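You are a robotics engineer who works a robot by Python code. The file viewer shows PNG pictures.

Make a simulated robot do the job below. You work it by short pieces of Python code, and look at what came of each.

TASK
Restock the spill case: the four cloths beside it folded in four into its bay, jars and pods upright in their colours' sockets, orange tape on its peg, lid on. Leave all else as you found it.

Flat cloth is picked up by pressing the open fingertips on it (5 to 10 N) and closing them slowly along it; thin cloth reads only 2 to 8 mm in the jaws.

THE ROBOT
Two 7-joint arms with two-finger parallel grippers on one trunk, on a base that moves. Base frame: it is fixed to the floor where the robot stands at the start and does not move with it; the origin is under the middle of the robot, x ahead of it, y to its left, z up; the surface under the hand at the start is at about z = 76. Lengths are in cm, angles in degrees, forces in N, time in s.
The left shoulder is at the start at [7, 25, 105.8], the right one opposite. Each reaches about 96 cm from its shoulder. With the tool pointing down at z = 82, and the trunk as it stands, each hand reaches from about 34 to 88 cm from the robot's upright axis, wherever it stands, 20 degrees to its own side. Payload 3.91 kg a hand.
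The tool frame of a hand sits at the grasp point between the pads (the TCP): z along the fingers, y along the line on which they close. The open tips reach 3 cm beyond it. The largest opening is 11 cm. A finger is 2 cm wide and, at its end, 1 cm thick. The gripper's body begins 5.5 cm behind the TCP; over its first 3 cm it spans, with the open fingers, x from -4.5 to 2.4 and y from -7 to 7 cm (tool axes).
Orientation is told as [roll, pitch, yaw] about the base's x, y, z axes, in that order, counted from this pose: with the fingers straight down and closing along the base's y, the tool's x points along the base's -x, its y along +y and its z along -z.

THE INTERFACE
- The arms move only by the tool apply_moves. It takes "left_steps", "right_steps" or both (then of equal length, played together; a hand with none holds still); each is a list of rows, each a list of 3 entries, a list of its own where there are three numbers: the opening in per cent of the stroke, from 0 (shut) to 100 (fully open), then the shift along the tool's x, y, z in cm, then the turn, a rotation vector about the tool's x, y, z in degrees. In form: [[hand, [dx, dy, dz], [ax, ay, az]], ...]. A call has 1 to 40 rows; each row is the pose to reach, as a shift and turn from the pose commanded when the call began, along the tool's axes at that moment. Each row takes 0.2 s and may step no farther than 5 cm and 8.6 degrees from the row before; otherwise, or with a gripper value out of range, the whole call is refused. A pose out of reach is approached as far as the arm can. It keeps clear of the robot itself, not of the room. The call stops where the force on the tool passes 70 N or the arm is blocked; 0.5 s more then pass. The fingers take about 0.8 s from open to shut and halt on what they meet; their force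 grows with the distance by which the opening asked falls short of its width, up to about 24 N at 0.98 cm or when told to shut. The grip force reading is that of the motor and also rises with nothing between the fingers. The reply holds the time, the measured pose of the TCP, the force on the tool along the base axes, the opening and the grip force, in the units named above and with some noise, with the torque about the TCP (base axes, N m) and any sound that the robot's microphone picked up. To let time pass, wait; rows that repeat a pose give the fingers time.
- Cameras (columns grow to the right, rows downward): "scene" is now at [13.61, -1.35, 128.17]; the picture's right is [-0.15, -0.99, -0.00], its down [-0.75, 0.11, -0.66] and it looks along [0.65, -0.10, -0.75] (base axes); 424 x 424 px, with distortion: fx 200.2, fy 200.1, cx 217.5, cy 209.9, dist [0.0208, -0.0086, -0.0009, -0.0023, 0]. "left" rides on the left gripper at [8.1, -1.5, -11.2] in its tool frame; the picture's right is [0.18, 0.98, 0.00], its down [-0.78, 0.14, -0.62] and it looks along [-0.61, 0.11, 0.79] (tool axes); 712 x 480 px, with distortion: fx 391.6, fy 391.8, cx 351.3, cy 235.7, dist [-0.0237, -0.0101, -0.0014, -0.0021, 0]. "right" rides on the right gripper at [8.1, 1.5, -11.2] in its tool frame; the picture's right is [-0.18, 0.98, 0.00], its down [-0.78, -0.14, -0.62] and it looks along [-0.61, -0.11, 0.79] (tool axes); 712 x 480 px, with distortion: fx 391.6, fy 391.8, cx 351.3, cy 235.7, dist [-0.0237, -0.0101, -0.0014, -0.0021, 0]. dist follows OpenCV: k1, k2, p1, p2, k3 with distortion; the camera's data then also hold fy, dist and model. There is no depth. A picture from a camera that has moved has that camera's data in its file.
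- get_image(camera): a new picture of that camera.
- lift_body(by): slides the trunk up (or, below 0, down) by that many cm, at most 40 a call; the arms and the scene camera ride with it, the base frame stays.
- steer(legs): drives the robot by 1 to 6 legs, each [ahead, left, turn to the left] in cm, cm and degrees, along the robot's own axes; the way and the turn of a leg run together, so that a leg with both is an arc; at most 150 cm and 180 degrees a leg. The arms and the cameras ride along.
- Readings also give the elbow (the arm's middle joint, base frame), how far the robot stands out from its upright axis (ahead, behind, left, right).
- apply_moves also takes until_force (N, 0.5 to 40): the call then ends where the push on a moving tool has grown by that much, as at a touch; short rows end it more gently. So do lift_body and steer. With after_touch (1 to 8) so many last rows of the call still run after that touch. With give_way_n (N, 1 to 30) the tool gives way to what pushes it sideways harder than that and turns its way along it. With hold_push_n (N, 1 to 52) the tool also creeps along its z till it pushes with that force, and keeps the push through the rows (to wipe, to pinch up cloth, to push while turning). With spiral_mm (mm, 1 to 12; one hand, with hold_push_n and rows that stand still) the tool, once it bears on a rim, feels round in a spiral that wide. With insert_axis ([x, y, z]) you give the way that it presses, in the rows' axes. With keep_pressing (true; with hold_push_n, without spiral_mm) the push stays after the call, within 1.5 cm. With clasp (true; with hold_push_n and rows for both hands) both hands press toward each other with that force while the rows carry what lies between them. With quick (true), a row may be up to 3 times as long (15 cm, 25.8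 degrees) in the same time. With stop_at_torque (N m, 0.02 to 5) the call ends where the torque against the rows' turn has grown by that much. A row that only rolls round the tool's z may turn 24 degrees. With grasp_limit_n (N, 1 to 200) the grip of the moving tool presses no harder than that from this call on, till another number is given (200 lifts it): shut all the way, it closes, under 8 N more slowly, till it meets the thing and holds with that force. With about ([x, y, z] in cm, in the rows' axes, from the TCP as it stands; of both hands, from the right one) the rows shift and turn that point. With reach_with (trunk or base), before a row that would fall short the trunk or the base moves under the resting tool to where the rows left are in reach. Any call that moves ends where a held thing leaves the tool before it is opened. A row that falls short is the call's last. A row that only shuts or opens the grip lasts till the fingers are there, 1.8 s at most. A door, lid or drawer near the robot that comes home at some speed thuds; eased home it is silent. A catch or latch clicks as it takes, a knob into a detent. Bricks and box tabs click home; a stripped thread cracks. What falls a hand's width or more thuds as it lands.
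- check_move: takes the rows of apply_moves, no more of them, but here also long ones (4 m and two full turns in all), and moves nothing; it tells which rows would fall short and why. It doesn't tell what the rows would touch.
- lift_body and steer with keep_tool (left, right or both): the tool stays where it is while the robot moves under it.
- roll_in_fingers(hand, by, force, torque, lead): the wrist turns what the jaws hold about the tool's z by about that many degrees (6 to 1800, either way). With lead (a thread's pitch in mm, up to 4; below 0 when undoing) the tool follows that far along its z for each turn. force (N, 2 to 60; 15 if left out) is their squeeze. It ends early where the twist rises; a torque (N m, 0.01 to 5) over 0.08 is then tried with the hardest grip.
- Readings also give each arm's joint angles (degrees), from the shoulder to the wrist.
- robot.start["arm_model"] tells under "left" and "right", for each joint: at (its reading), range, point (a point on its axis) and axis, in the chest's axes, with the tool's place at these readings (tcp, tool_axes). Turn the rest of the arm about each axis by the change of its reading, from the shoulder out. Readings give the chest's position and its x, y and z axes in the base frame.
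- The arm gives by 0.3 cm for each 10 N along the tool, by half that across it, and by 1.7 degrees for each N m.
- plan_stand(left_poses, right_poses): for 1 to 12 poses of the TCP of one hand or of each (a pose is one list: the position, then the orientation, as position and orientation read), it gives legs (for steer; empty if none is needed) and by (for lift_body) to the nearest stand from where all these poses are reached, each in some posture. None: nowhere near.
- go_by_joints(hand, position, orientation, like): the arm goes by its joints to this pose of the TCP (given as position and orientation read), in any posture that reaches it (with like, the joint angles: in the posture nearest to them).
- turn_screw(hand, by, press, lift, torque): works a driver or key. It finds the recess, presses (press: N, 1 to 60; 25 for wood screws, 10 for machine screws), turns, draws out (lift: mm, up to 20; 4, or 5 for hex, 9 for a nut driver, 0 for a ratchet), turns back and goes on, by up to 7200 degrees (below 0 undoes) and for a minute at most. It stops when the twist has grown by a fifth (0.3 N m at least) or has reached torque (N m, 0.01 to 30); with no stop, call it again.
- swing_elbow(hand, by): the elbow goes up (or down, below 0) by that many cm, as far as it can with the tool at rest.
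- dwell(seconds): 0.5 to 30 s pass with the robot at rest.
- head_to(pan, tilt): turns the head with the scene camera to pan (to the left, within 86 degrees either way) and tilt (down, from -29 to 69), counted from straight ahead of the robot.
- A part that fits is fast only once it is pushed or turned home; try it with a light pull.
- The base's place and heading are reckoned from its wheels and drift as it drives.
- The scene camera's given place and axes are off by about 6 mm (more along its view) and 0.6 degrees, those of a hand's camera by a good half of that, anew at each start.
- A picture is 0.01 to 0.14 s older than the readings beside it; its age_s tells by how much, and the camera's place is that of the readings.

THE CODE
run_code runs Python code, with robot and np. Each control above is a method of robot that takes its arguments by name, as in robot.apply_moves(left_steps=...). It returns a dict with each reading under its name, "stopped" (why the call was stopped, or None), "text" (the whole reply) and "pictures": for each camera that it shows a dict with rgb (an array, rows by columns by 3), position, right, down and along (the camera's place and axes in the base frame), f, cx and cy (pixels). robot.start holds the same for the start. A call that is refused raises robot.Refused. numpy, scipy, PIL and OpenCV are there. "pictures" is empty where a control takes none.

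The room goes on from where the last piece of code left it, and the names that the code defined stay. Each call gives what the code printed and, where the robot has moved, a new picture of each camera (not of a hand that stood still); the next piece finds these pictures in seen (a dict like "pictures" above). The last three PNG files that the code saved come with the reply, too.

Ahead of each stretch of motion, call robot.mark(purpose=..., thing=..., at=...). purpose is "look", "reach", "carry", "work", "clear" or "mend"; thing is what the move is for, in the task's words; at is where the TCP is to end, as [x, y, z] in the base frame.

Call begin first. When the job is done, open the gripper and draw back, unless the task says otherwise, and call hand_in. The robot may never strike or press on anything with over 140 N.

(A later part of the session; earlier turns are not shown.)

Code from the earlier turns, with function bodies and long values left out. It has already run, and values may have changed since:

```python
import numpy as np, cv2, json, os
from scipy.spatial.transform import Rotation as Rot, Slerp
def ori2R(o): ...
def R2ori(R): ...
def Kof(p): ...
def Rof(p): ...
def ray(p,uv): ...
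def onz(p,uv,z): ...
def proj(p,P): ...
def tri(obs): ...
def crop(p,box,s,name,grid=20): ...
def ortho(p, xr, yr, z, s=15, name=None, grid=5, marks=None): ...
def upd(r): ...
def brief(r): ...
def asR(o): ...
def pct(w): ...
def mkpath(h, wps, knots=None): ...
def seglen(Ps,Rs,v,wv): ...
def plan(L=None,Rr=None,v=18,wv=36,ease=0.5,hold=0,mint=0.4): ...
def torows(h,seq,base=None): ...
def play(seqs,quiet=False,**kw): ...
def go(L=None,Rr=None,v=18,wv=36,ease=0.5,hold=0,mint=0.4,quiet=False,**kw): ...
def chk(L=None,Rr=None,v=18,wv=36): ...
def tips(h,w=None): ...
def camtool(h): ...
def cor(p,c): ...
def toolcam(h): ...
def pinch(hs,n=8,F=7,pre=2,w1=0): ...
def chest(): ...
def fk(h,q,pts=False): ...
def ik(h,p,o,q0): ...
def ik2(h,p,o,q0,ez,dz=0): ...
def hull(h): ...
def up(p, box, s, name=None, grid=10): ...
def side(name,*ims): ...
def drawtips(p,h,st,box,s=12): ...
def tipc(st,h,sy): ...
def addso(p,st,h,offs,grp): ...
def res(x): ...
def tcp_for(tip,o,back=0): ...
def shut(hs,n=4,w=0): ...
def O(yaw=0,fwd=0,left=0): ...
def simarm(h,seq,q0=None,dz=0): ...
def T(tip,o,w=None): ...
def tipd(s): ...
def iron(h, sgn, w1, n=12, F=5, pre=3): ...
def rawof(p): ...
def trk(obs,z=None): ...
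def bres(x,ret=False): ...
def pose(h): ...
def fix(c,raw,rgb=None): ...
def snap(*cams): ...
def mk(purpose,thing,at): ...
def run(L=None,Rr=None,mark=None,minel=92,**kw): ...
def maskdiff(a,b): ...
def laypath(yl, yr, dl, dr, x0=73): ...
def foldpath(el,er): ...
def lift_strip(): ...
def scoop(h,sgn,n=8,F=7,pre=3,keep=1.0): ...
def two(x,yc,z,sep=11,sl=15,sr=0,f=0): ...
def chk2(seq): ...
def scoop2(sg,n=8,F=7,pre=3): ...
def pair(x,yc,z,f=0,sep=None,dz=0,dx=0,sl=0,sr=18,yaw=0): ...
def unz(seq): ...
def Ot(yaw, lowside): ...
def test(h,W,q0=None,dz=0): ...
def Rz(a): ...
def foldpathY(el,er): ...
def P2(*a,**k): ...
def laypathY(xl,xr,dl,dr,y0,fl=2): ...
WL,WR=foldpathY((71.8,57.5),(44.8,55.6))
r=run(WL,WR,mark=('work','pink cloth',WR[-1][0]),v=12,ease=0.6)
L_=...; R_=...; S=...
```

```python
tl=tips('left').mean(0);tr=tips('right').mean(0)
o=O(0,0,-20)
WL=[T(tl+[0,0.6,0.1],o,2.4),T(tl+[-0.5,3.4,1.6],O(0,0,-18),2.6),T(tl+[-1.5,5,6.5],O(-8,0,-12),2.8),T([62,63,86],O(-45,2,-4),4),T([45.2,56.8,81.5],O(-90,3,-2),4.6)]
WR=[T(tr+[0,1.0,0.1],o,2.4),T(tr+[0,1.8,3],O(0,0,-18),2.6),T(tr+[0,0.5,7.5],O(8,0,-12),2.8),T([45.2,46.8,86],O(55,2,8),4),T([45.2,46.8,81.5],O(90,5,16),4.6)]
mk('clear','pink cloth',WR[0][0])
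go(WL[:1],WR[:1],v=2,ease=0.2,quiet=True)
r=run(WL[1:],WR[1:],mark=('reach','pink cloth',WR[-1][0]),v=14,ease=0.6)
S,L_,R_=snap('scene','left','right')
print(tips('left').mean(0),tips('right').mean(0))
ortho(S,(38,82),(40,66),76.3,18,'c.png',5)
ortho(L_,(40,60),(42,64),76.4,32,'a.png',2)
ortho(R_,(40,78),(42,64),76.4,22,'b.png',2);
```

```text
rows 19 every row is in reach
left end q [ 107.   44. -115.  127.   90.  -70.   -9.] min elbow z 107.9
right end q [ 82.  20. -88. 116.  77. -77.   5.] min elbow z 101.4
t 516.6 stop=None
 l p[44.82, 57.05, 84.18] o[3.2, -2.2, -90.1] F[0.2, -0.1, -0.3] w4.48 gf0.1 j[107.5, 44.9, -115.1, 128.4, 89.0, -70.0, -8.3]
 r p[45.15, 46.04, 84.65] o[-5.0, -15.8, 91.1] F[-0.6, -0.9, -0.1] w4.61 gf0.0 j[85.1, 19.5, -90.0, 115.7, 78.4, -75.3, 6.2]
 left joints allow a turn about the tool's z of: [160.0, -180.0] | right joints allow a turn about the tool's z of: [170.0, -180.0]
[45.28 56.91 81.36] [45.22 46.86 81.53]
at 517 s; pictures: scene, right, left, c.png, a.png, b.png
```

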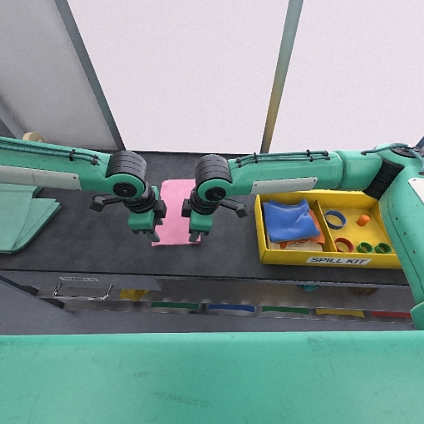

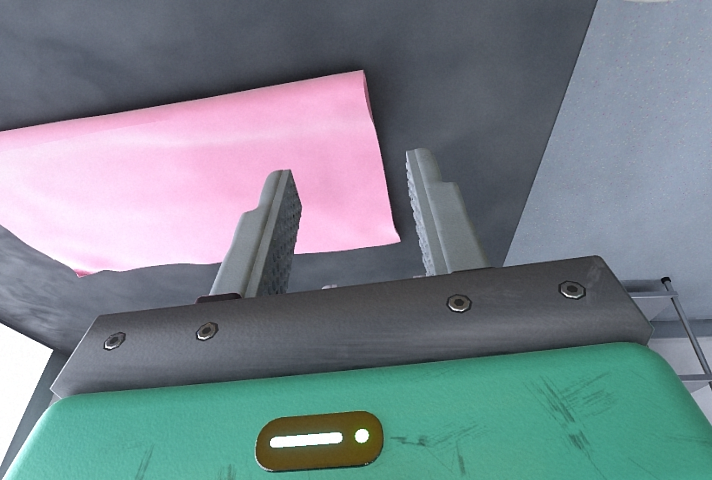

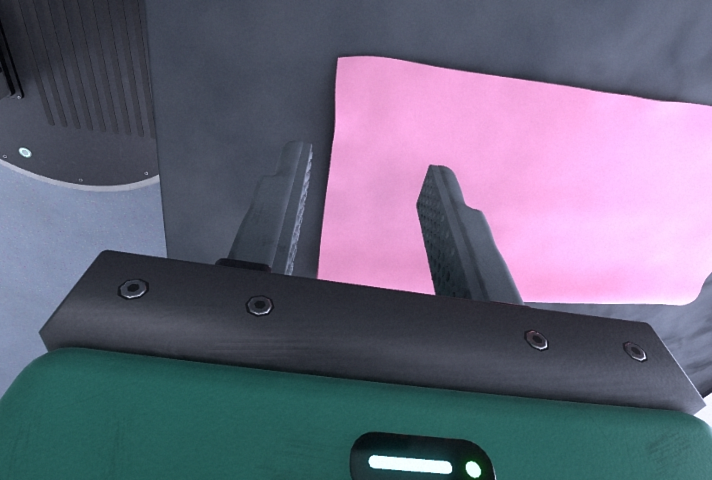

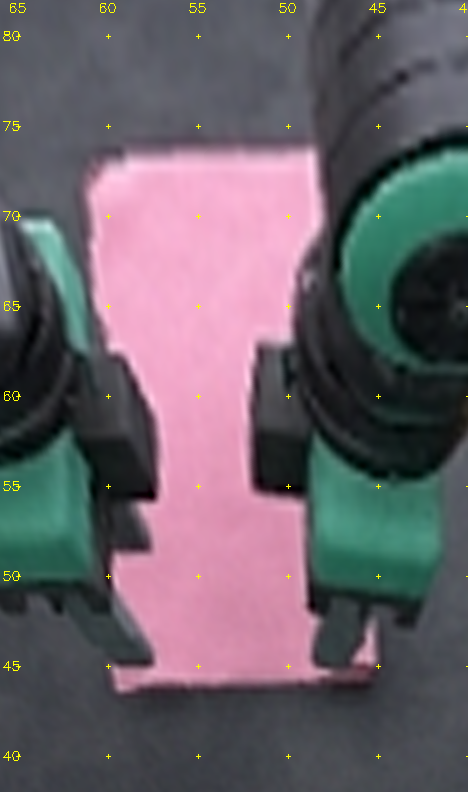

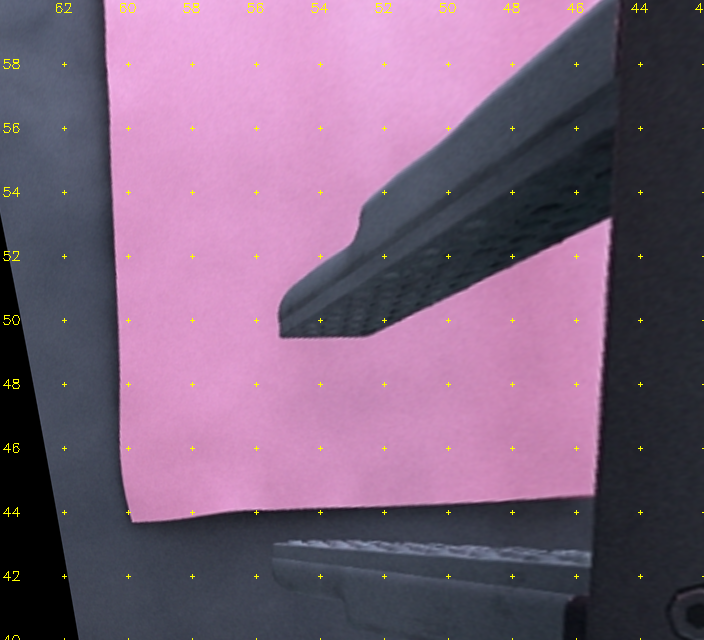

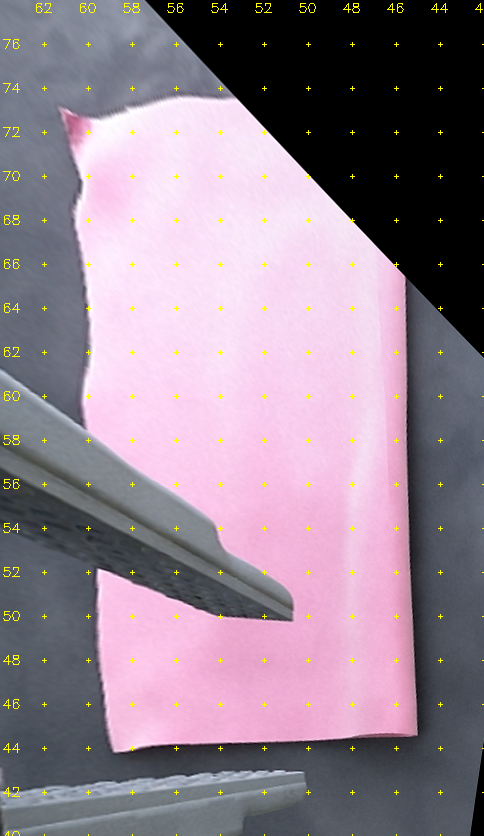

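```python
WL=[T([45.2,56.8,76.7],O(-90,3,-2),4.6)];WR=[T([45.4,46.9,76.95],O(90,5,16),4.2)]
r=run(WL,WR,mark=('reach','pink cloth',WR[-1][0]),v=6,ease=0.5)
if r:
    r=scoop2({'left':1,'right':-1})
    L0,R0_=snap('left','right')
    tl=tips('left').mean(0);tr=tips('right').mean(0);print(tl,tr)
    WL=[T(tl+[0.4,0,3],O(-90,4,-2),0)];WR=[T(tr+[0.4,0,3],O(90,5,16),0)]
    mk('carry','pink cloth',WR[-1][0])
    go(WL,WR,v=4,ease=0.5)
    S,L_,R_=snap('scene','left','right')
    side('b.png',up(L0,(240,40,520,260),2.8,grid=20),up(R0_,(200,40,480,260),2.8,grid=20))
    side('a.png',up(L_,(240,40,520,260),2.8,grid=20),up(R_,(200,40,480,260),2.8,grid=20))
```

```text
rows 5 every row is in reach
left end q [ 103.   43. -118.  126.   83.  -67.   -7.] min elbow z 111.9
right end q [ 81.  20. -94. 114.  73. -72.   5.] min elbow z 100.1
t 518.3 stop=None
 l p[44.68, 56.89, 79.5] o[3.0, -1.7, -90.1] F[0.1, -0.4, -0.5] w4.48 gf0.1 j[102.9, 43.1, -118.3, 127.3, 82.5, -66.9, -5.9]
 r p[45.37, 45.99, 80.09] o[-5.0, -16.2, 91.7] F[-0.5, -1.0, 0.0] w4.32 gf0.1 j[81.7, 19.7, -93.9, 114.5, 73.6, -71.3, 5.2]
 left joints allow a turn about the tool's z of: [160.0, -180.0] | right joints allow a turn about the tool's z of: [190.0, -180.0]
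t 522.3 stop=None
 l p[46.22, 56.78, 78.99] o[3.4, -1.9, -90.3] F[2.7, -1.6, 7.1] w0.80 gf23.1 j[101.7, 42.6, -117.8, 124.7, 82.3, -66.5, -7.8]
 r p[46.81, 46.43, 79.39] o[-5.7, -16.5, 91.6] F[5.2, 3.3, 8.4] w0.29 gf23.9 j[81.1, 19.2, -94.0, 112.0, 72.8, -70.5, 3.6]
 left joints allow a turn about the tool's z of: [160.0, -180.0] | right joints allow a turn about the tool's z of: [170.0, -170.0]
[46.69 56.65 76.17] [46.91 47.29 76.29]
t 524.1 stop=None
 l p[46.51, 56.82, 81.76] o[3.4, -2.2, -90.2] F[0.0, -0.9, -0.5] w0.29 gf24.1 j[104.1, 43.6, -115.7, 125.2, 86.0, -68.6, -9.3]
 r p[46.95, 46.4, 82.05] o[-5.0, -15.8, 91.4] F[-0.6, -0.4, -0.2] w0.29 gf23.8 j[83.2, 19.0, -91.9, 112.1, 76.5, -73.0, 3.2]
 left joints allow a turn about the tool's z of: [160.0, -180.0] | right joints allow a turn about the tool's z of: [160.0, -170.0]
at 524 s; pictures: scene, right, left, b.png, a.png
```

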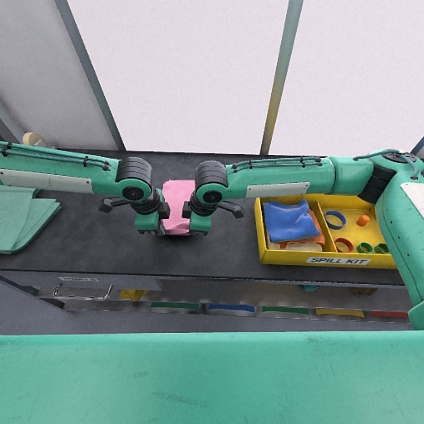

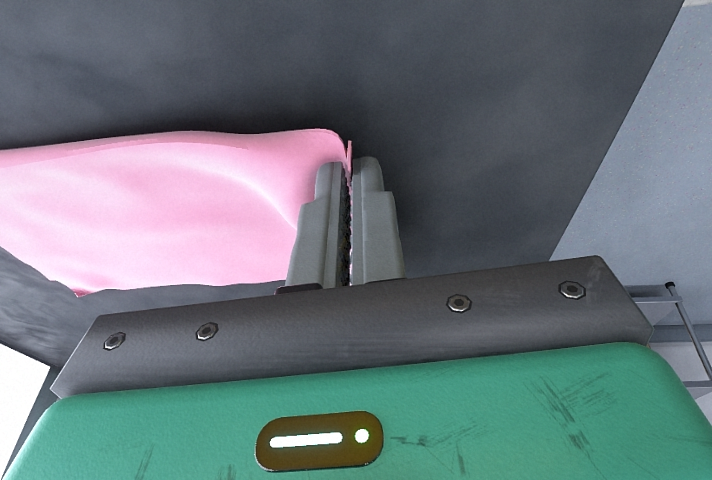

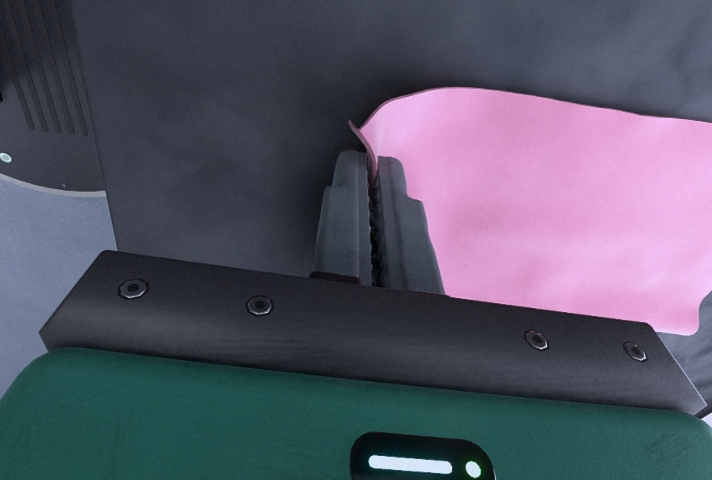

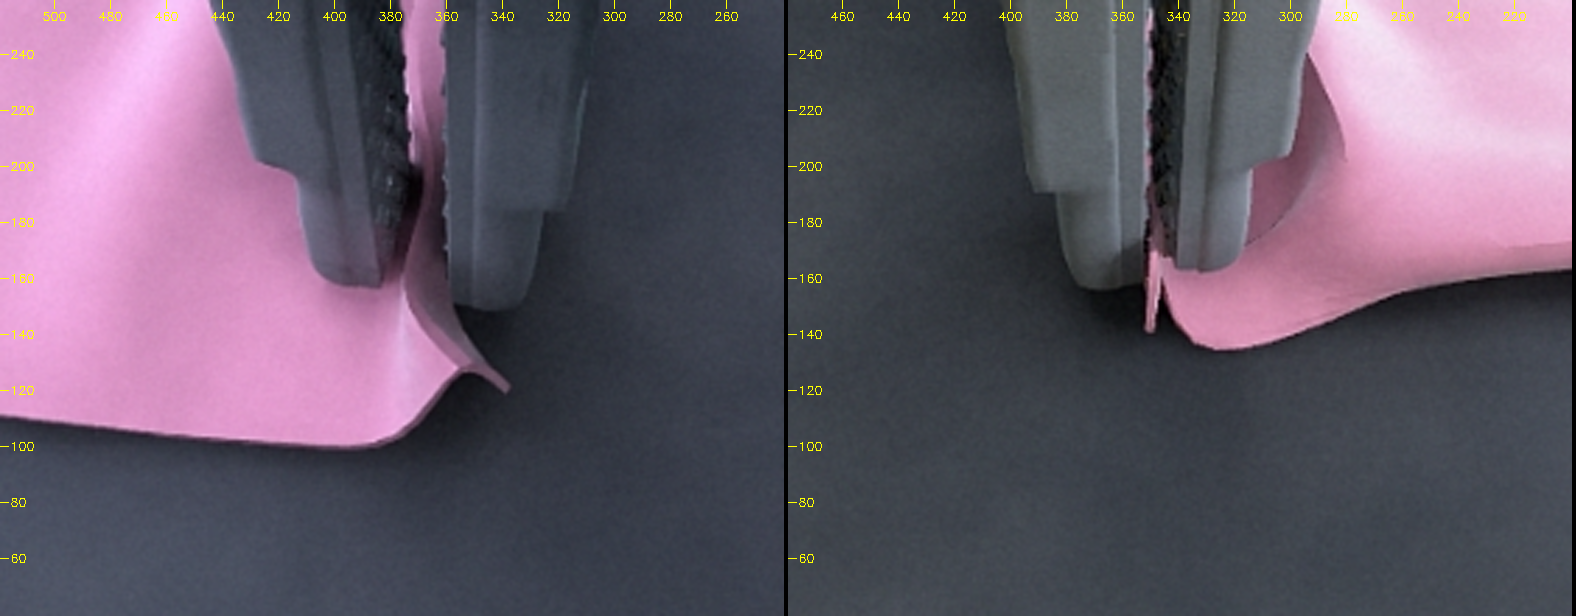

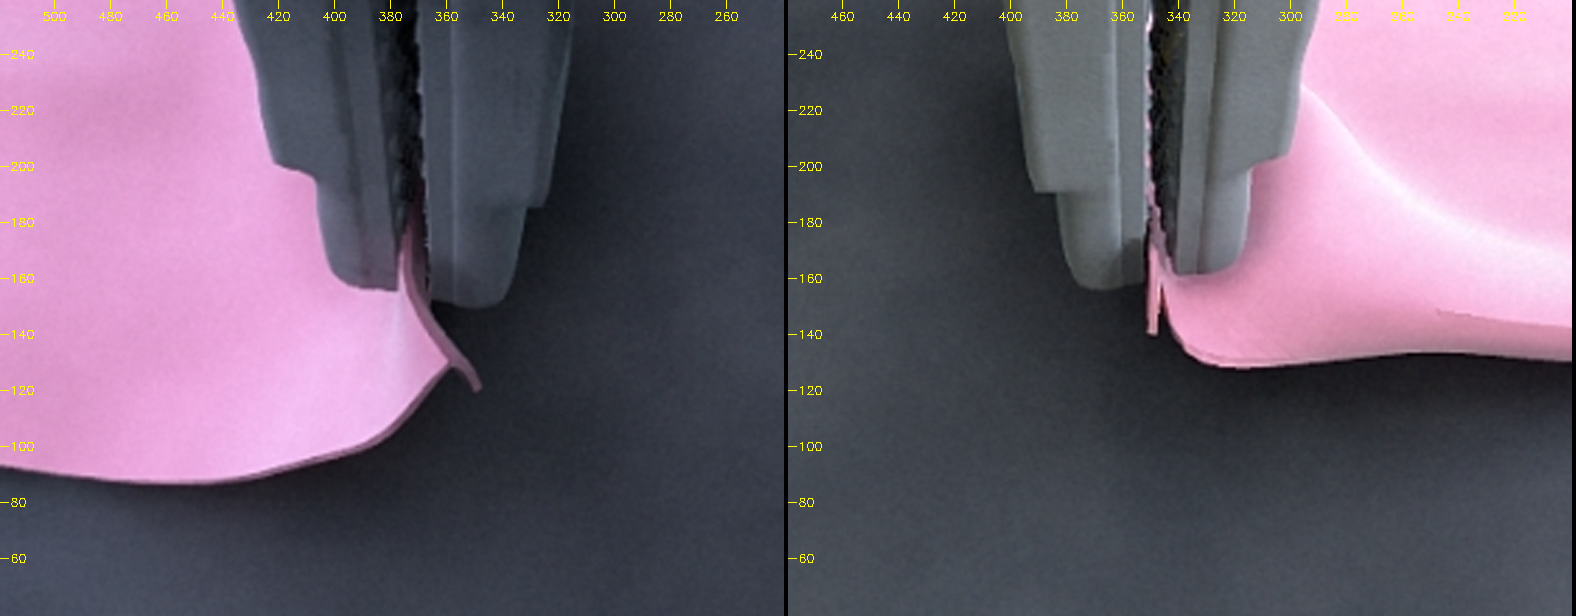

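```python
ims=[snap('scene')['rgb'].astype(float) for _ in range(6)]
m=np.mean(ims,0).astype('uint8')
side('a.png',crop(m,(145,205,205,250),16,None,10),up(R_,(280,200,460,340),4,grid=20))
print(proj(S,np.array([[44,58.5,76.2],[44.5,45,76.2],[46,58.5,76.2],[47,57,79],[47,47,79]])))
```

```text
[[155.23 244.68]
 [200.35 242.75]
 [156.46 238.97]
 [160.01 231.08]
 [193.49 230.77]]
at 524 s; pictures: a.png
```

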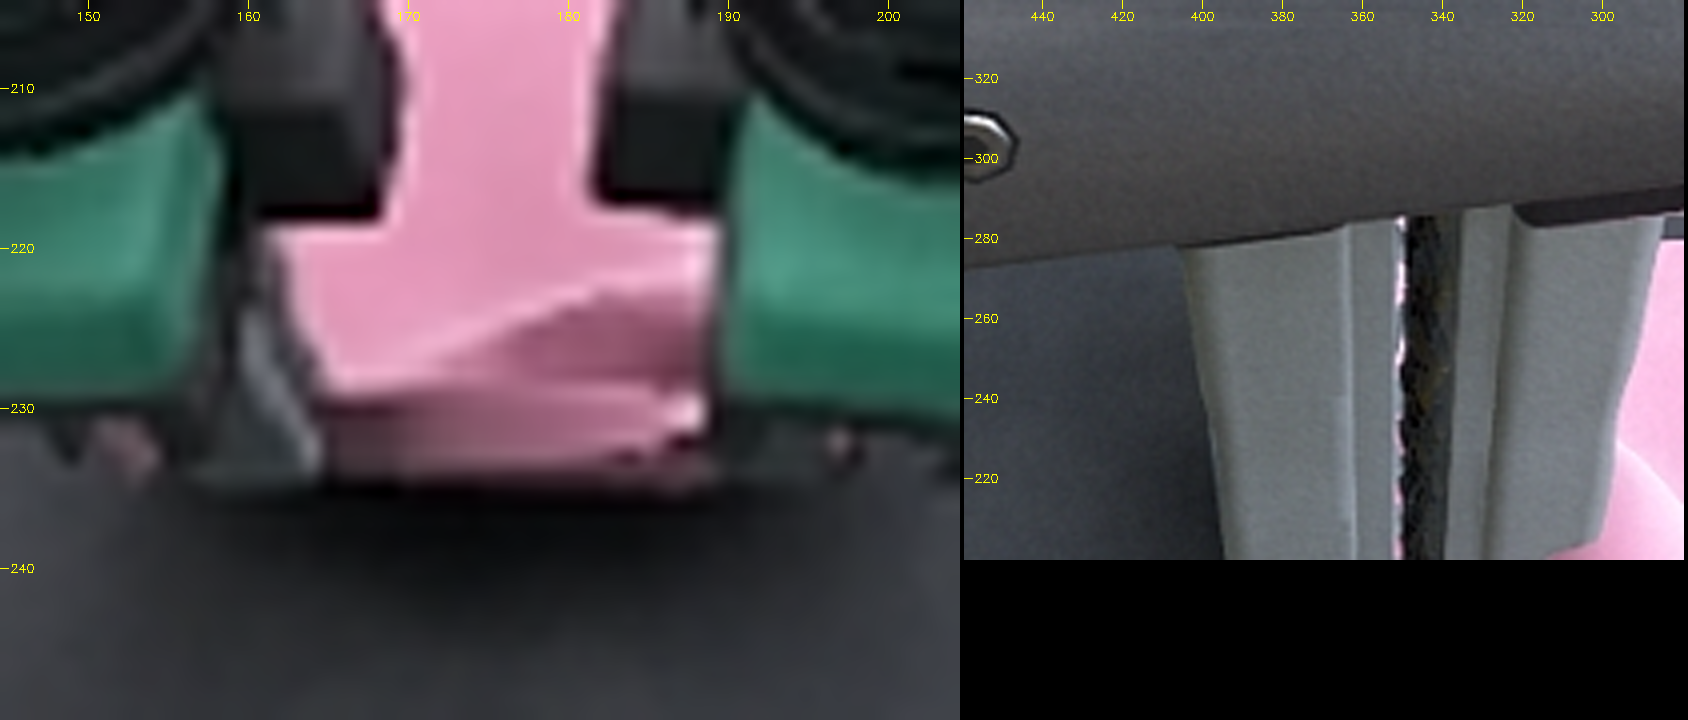

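```python
k=dict(sep=9.45,sl=2,sr=16)
WL,WR=unz([P2(50,52,86,8,dx=-0.2,**k)])
r=run(WL,WR,mark=('carry','pink cloth',WR[-1][0]),v=8,ease=0.5)
S,L_,R_=snap('scene','left','right')
side('a.png',crop(S,(135,180,215,255),10,None,10),up(L_,(240,0,520,260),2.8,grid=20))
```

```text
rows 5 every row is in reach
left end q [ 111.   44. -112.  123.   91.  -73.  -13.] min elbow z 112.8
right end q [ 89.  19. -88. 110.  82. -76.  -0.] min elbow z 101.6
t 526.0 stop=None
 l p[49.17, 56.92, 88.75] o[8.1, -1.9, -90.4] F[0.3, -1.3, -0.7] w0.29 gf23.3 j[110.7, 44.3, -112.0, 123.9, 90.5, -72.3, -12.0]
 r p[49.92, 46.47, 89.11] o[-7.9, -15.4, 92.2] F[-0.5, 0.2, -0.3] w0.29 gf23.8 j[88.8, 18.7, -87.4, 109.3, 81.9, -76.8, -0.1]
 left joints allow a turn about the tool's z of: [160.0, -180.0] | right joints allow a turn about the tool's z of: [150.0, -170.0]
at 526 s; pictures: scene, right, left, a.png
```

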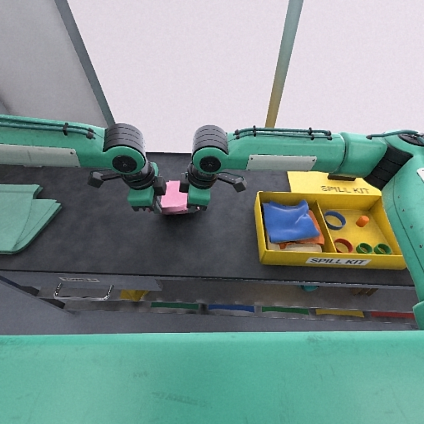

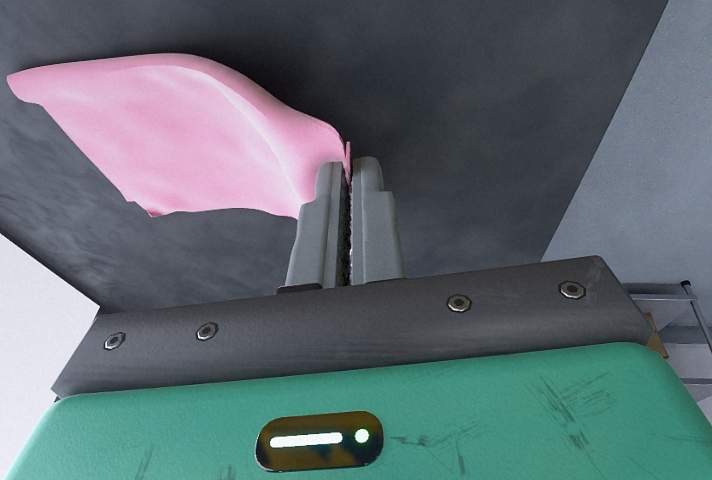

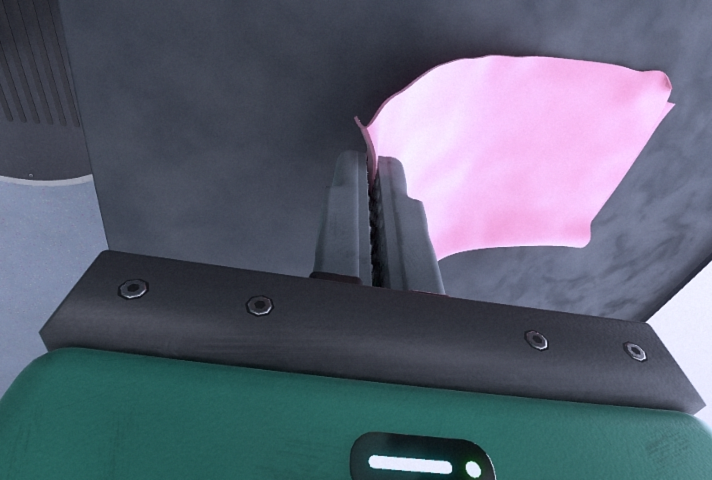

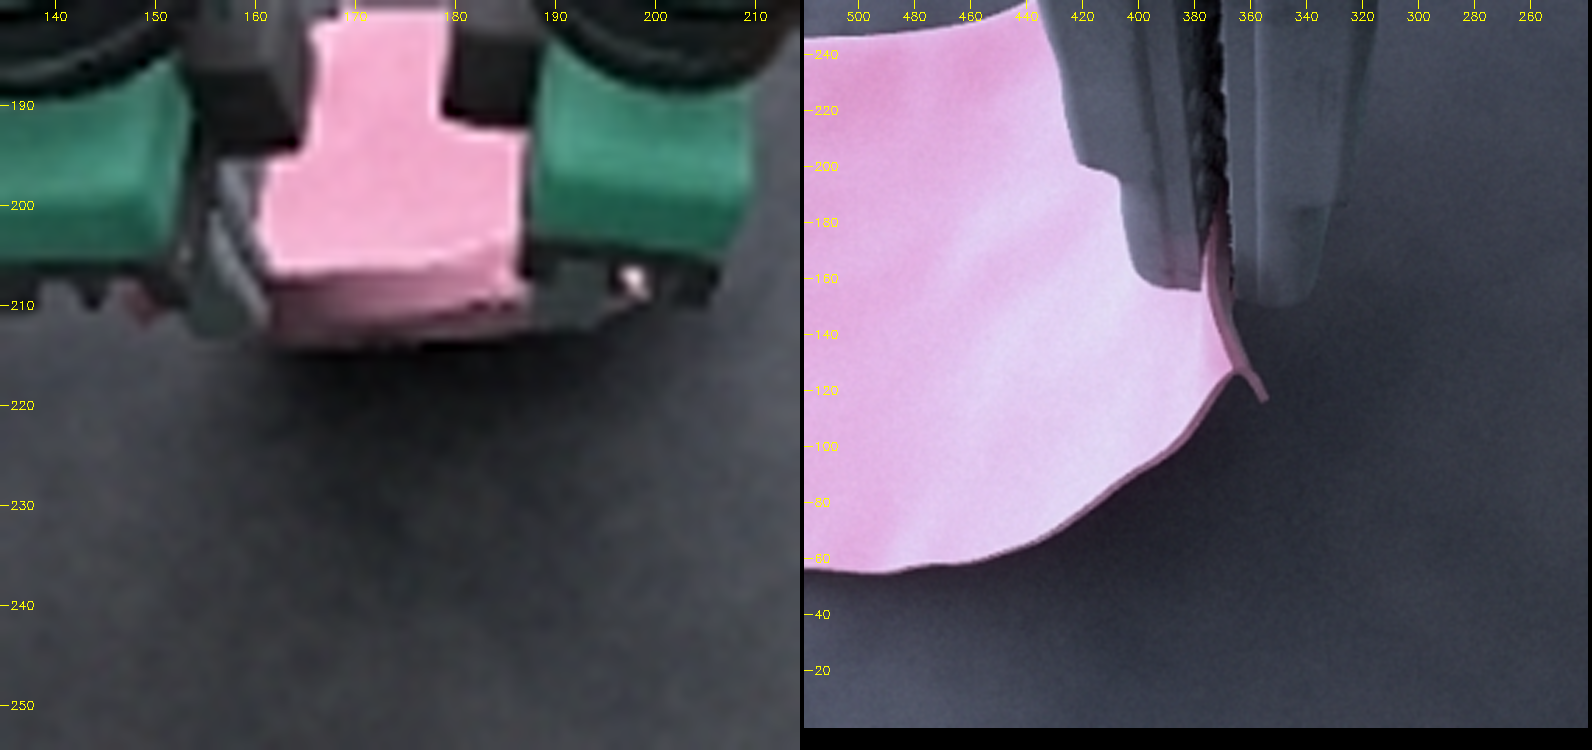

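```python
k=dict(sep=9.4,sl=2,sr=16)
seq=[P2(56,51.5,98,15,dx=-0.1,**k),P2(58.5,45,109,20,**k),P2(56.5,30,113.5,17,yaw=-1.5,**k),P2(53.5,17.3,111.8,15,yaw=-2.5,**k)]
WL,WR=unz(seq)
r=run(WL,WR,mark=('carry','pink cloth',WR[-1][0]),v=14,ease=1.2)
if r:
    upd(robot.dwell(seconds=1.0))
    S,L_,R_=snap('scene','left','right')
    print(tips('left').mean(0),tips('right').mean(0))
    side('a.png',crop(S,(250,90,370,260),5,None,10),crop(L_,(120,0,460,240),2.5,None,20))
```

```text
rows 18 every row is in reach
left end q [126.  -7. -95.  72. 113. -88. -14.] min elbow z 116.6
right end q [105.  59. -68. 107. 107. -99. -36.] min elbow z 106.0
t 532.5 stop=None
 l p[52.6, 22.03, 114.36] o[15.1, -1.5, -92.6] F[0.3, -0.5, -0.6] w0.26 gf24.0 j[126.9, -6.3, -94.4, 73.1, 113.0, -87.9, -13.2]
 r p[52.67, 11.79, 114.67] o[-15.6, -15.7, 92.0] F[-0.3, -0.6, -0.2] w0.26 gf24.3 j[105.8, 58.8, -67.7, 107.1, 107.1, -99.1, -35.7]
 left joints allow a turn about the tool's z of: [160.0, -200.0] | right joints allow a turn about the tool's z of: [150.0, -140.0]
[ 53.69  21.87 111.64] [ 53.29  12.57 111.65]
at 534 s; pictures: scene, right, left, a.png
```

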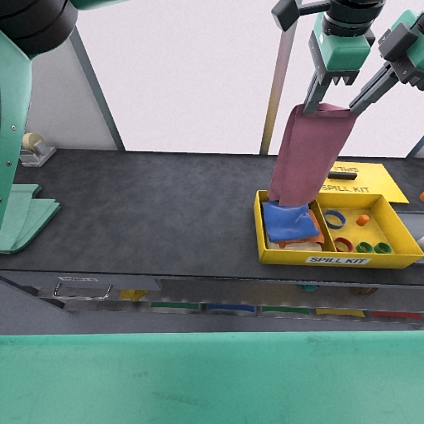

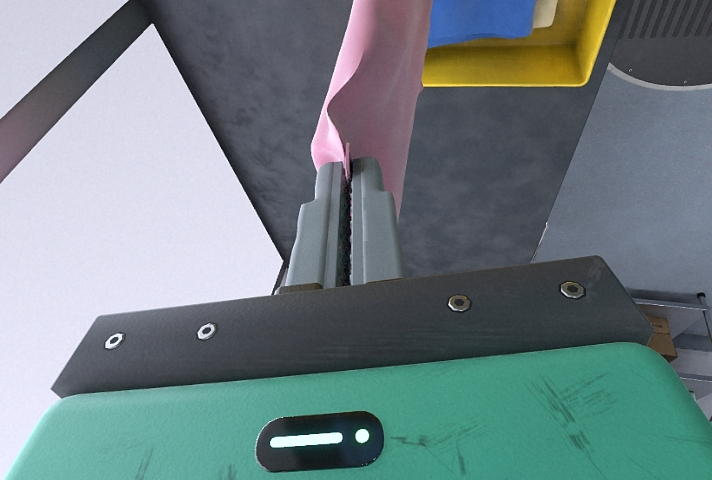

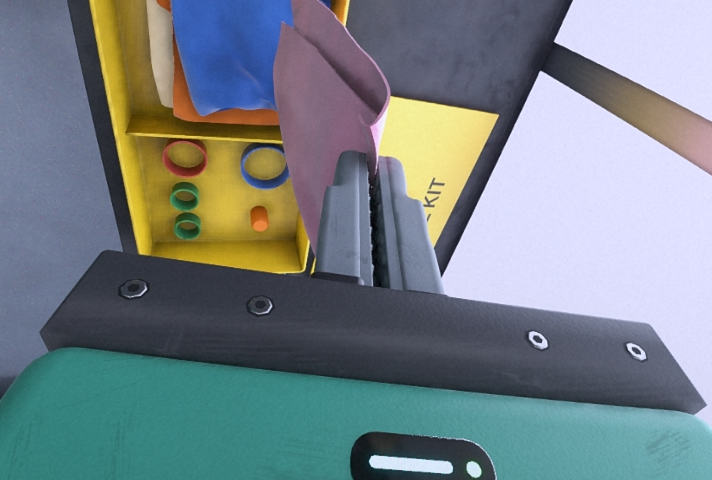

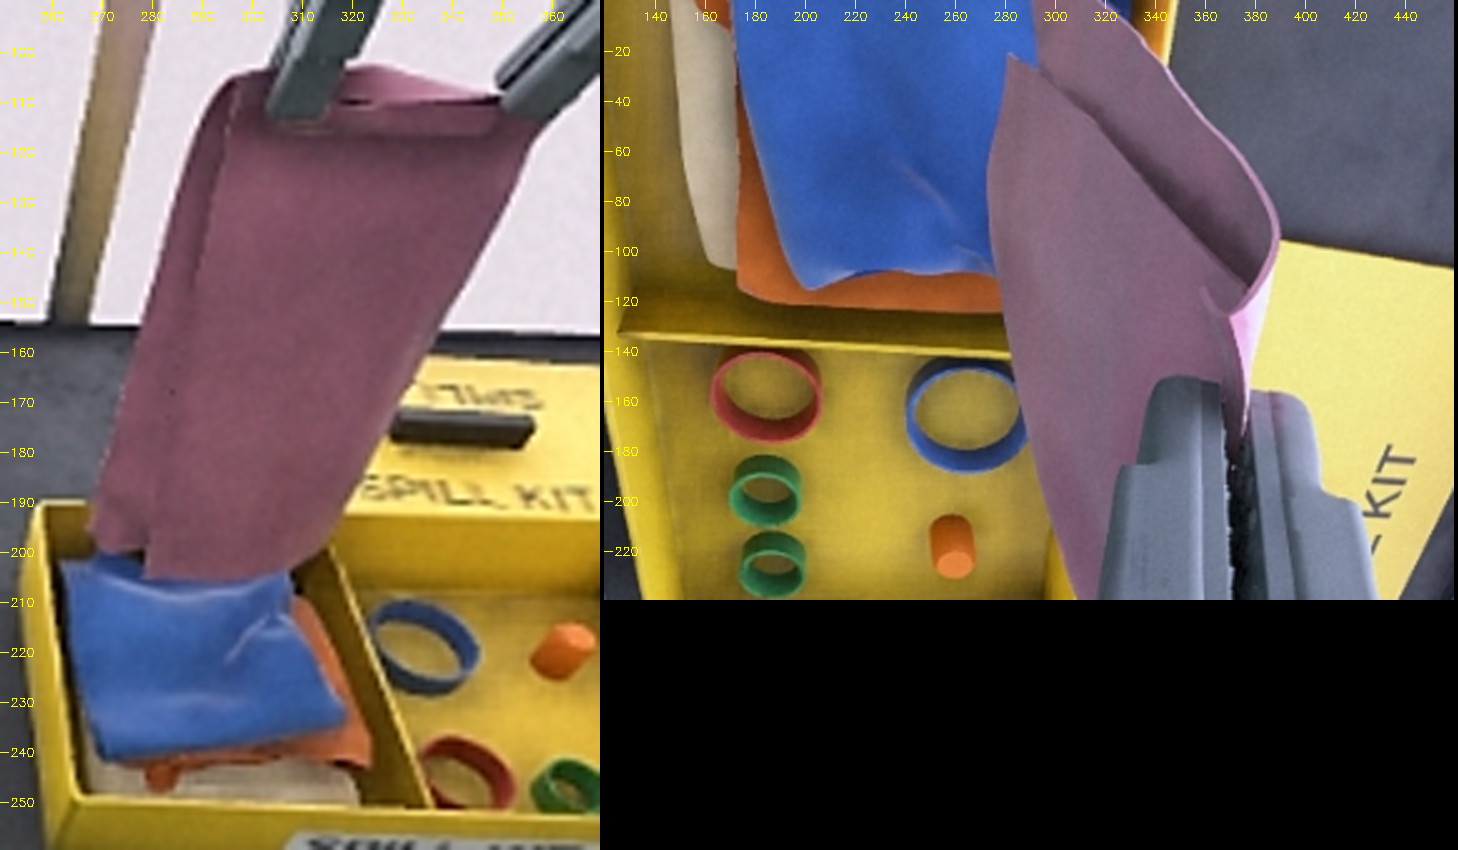

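```python
print(tri([(S,(278.5,205)),(L_,(282,21))]),[onz(S,uv,85.5).round(1) for uv in [(268,197),(300,205),(313,200)]])
k=dict(sep=9.4,sl=2,sr=16,yaw=-2.5)
WL,WR=unz([P2(55.2,17.0,108.6,15,**k),P2(52.2,17.1,105.3,16,**k),P2(46.8,17.3,100,15,**k),P2(41,17.5,93.6,12,**k)])
r=run(WL,WR,mark=('carry','pink cloth',WR[-1][0]),v=8,ease=0.6)
S,L_,R_=snap('scene','left','right')
side('a.png',ortho(L_,(38,62),(4,30),81,28,'c.png',2),ortho(R_,(38,62),(4,30),81,28,'d.png',2))
```

```text
(array([53.52, 20.81, 82.93]), [0.13988382076378592, 0.13988382076378567]) [array([54.5, 24.2, 85.5]), array([51.2, 15.5, 85.5]), array([53.1, 11.1, 85.5])]
rows 10 every row is in reach
left end q [ 120.   -7. -101.  101.  106.  -72.   12.] min elbow z 125.8
right end q [ 91.  79. -74. 138. 100. -81. -29.] min elbow z 106.8
t 537.7 stop=None
 l p[40.3, 22.35, 96.39] o[12.0, -2.0, -93.1] F[0.5, -0.8, -0.2] w0.26 gf24.2 j[120.7, -6.9, -100.8, 101.7, 105.4, -71.4, 12.4]
 r p[40.47, 12.05, 96.65] o[-12.5, -15.8, 90.8] F[-0.5, -0.7, 0.0] w0.26 gf24.4 j[88.8, 78.1, -71.3, 137.8, 99.7, -82.1, -28.5]
 left joints allow a turn about the tool's z of: [180.0, -170.0] | right joints allow a turn about the tool's z of: [150.0, -140.0]
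at 538 s; pictures: scene, right, left, c.png, d.png, a.png
```

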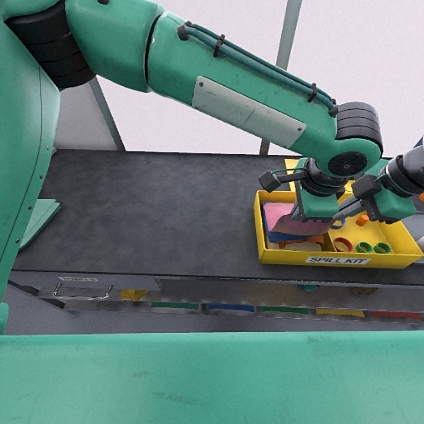

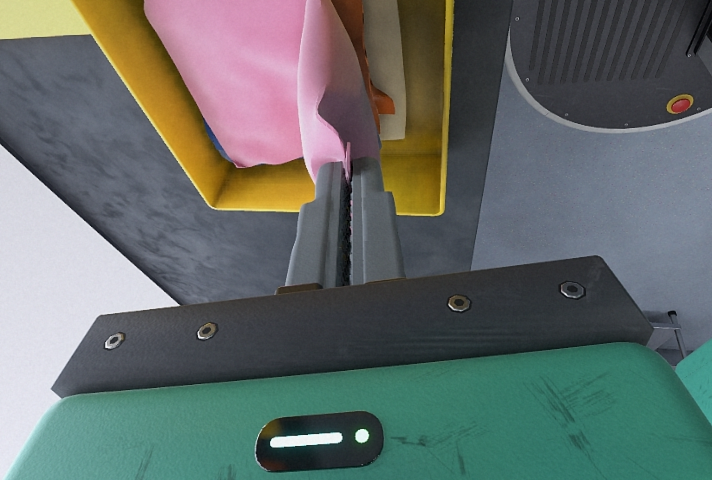

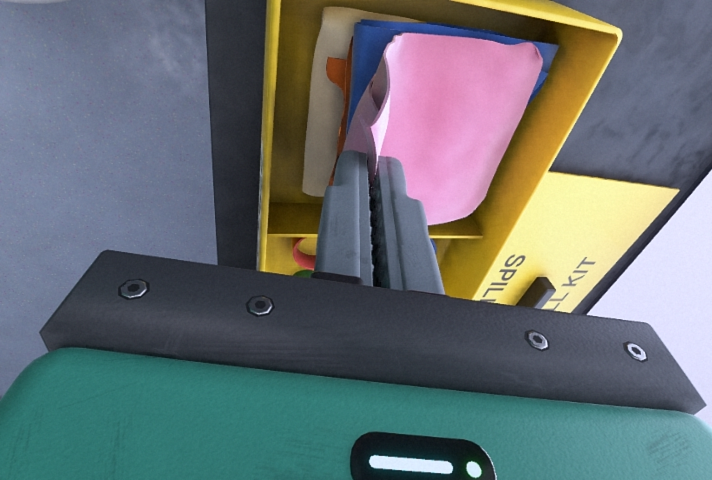

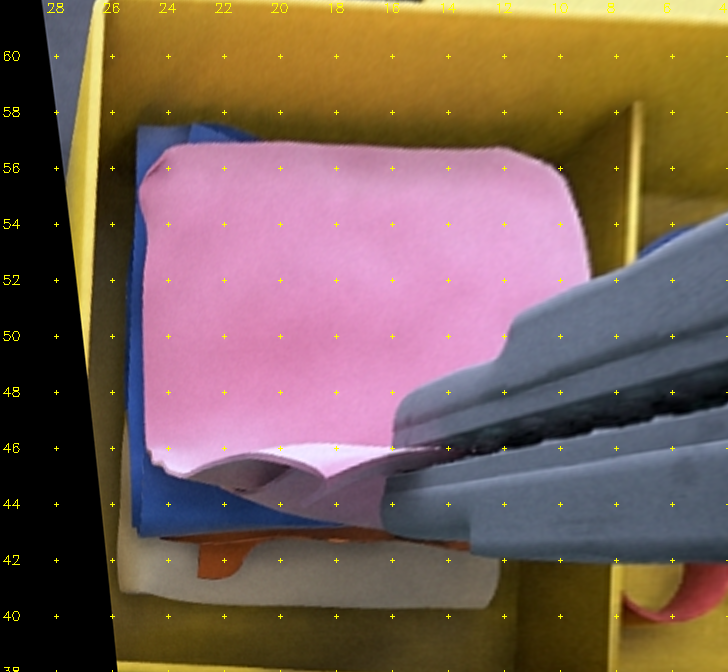

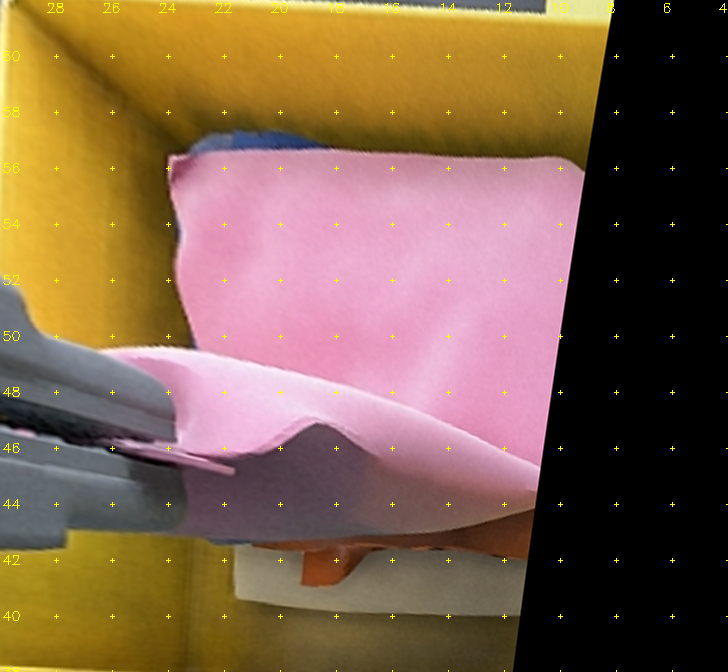

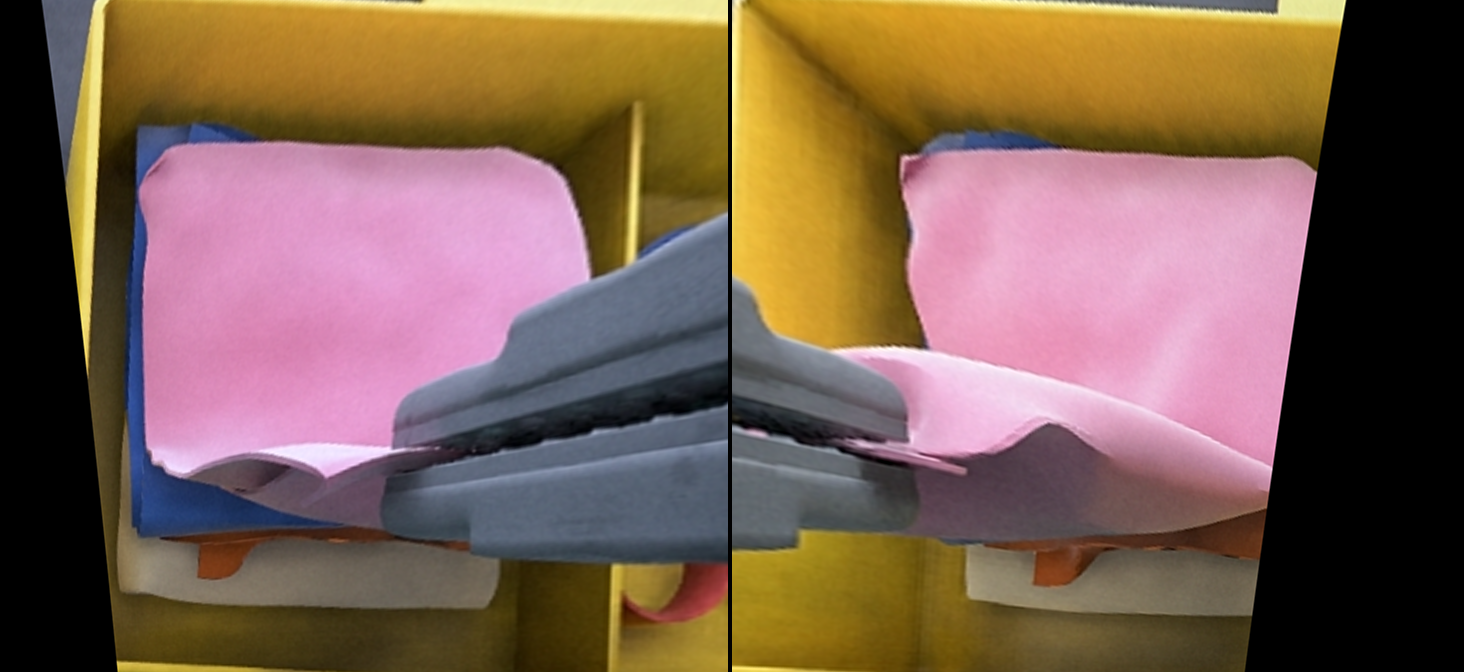

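```python
k=dict(sep=9.4,sl=2,sr=16,yaw=-2.5)
seq=[P2(42.8,17.4,91.8,7,**k),P2(47.5,17.0,89,-3,**k),P2(51.7,16.7,85.8,-13,**k),P2(53.1,16.6,83.5,-17,**k)]
WL,WR=unz(seq)
r=run(WL,WR,mark=('work','pink cloth',WR[-1][0]),v=8,ease=0.6)
S,L_,R_=snap('scene','left','right')
print(tips('left').mean(0),tips('right').mean(0))
side('a.png',crop(S,(250,170,350,270),7,None,10),up(L_,(140,0,500,240),2.4,None,20))
```

```text
rows 8 every row is in reach
left end q [  97.  -11. -104.   61.  120.  -85.  -24.] min elbow z 110.4
right end q [ 80.  57. -81.  99. 108. -93. -43.] min elbow z 102.6
t 541.1 stop=None
 l p[53.91, 21.43, 86.15] o[-17.1, -2.2, -92.0] F[0.1, -1.1, -0.3] w0.26 gf24.2 j[96.8, -10.2, -103.4, 63.3, 119.4, -84.2, -22.8]
 r p[53.82, 10.98, 86.48] o[17.5, -15.0, 82.8] F[-0.6, -0.4, 0.0] w0.26 gf24.0 j[82.1, 57.6, -82.4, 100.1, 108.6, -92.0, -42.6]
 left joints allow a turn about the tool's z of: [150.0, -210.0] | right joints allow a turn about the tool's z of: [150.0, -130.0]
[53.32 21.32 83.46] [52.84 11.83 83.47]
at 541 s; pictures: scene, right, left, a.png
```

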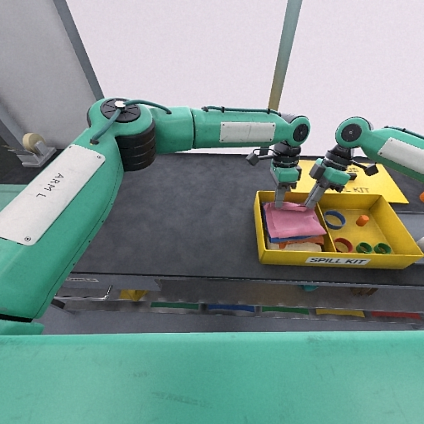

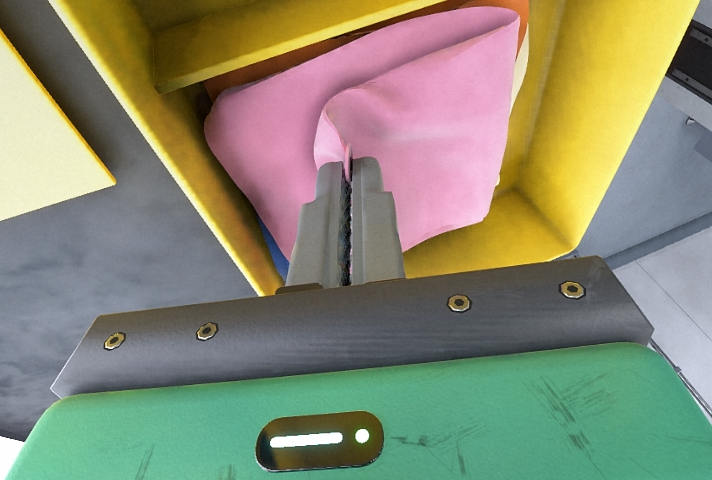

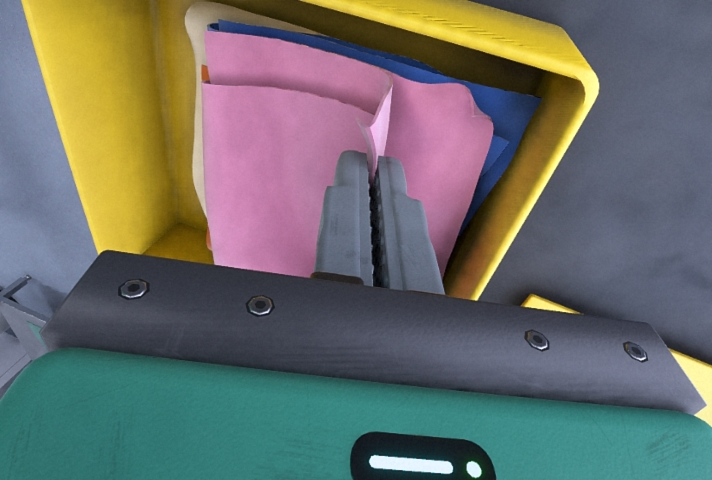

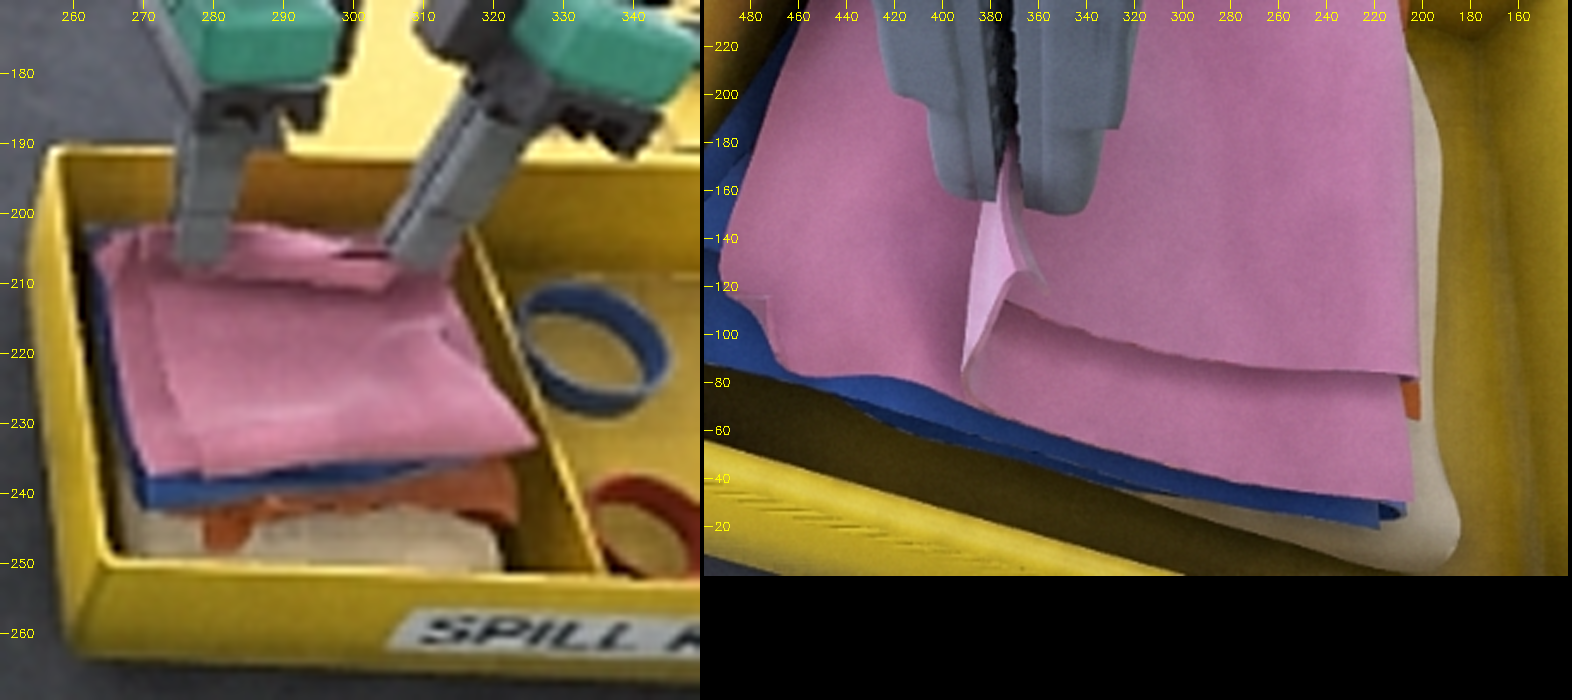

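```python
pl,Rl=pose('left');pr,Rr_=pose('right')
WL=[(pl+[0.7,0,-0.2],Rl,2.4),(pl+[3.0,0,0.5],Rl,2.4),(pl+[4.5,1,7],Rl,2.6)]
WR=[(pr+[0.7,0,-0.2],Rr_,2.4),(pr+[3.0,-0.2,0.7],Rr_,2.4),(pr+[4.5,-3,8],Rr_,2.6)]
mk('clear','pink cloth',WL[-1][0])
go(WL[:1],WR[:1],v=1.5,ease=0.2,quiet=True)
go(WL[1:],WR[1:],v=6,ease=0.6)
S,L_,R_=snap('scene','left','right')
side('a.png',crop(S,(250,170,350,270),7,None,10),ortho(L_,(38,62),(4,30),82,28,'c.png',2))
```

```text
t 545.2 stop=None
 l p[58.34, 22.42, 93.17] o[-16.8, -2.0, -92.0] F[0.5, -0.2, -0.5] w2.43 gf0.1 j[101.3, -11.5, -100.4, 53.1, 122.0, -92.9, -28.8]
 r p[58.3, 7.93, 94.53] o[17.3, -14.9, 82.8] F[-0.7, -0.8, -0.1] w2.66 gf0.1 j[90.2, 54.5, -80.7, 89.0, 112.6, -102.1, -46.6]
 left joints allow a turn about the tool's z of: [140.0, -210.0] | right joints allow a turn about the tool's z of: [220.0, -130.0]
at 545 s; pictures: scene, right, left, c.png, a.png
```

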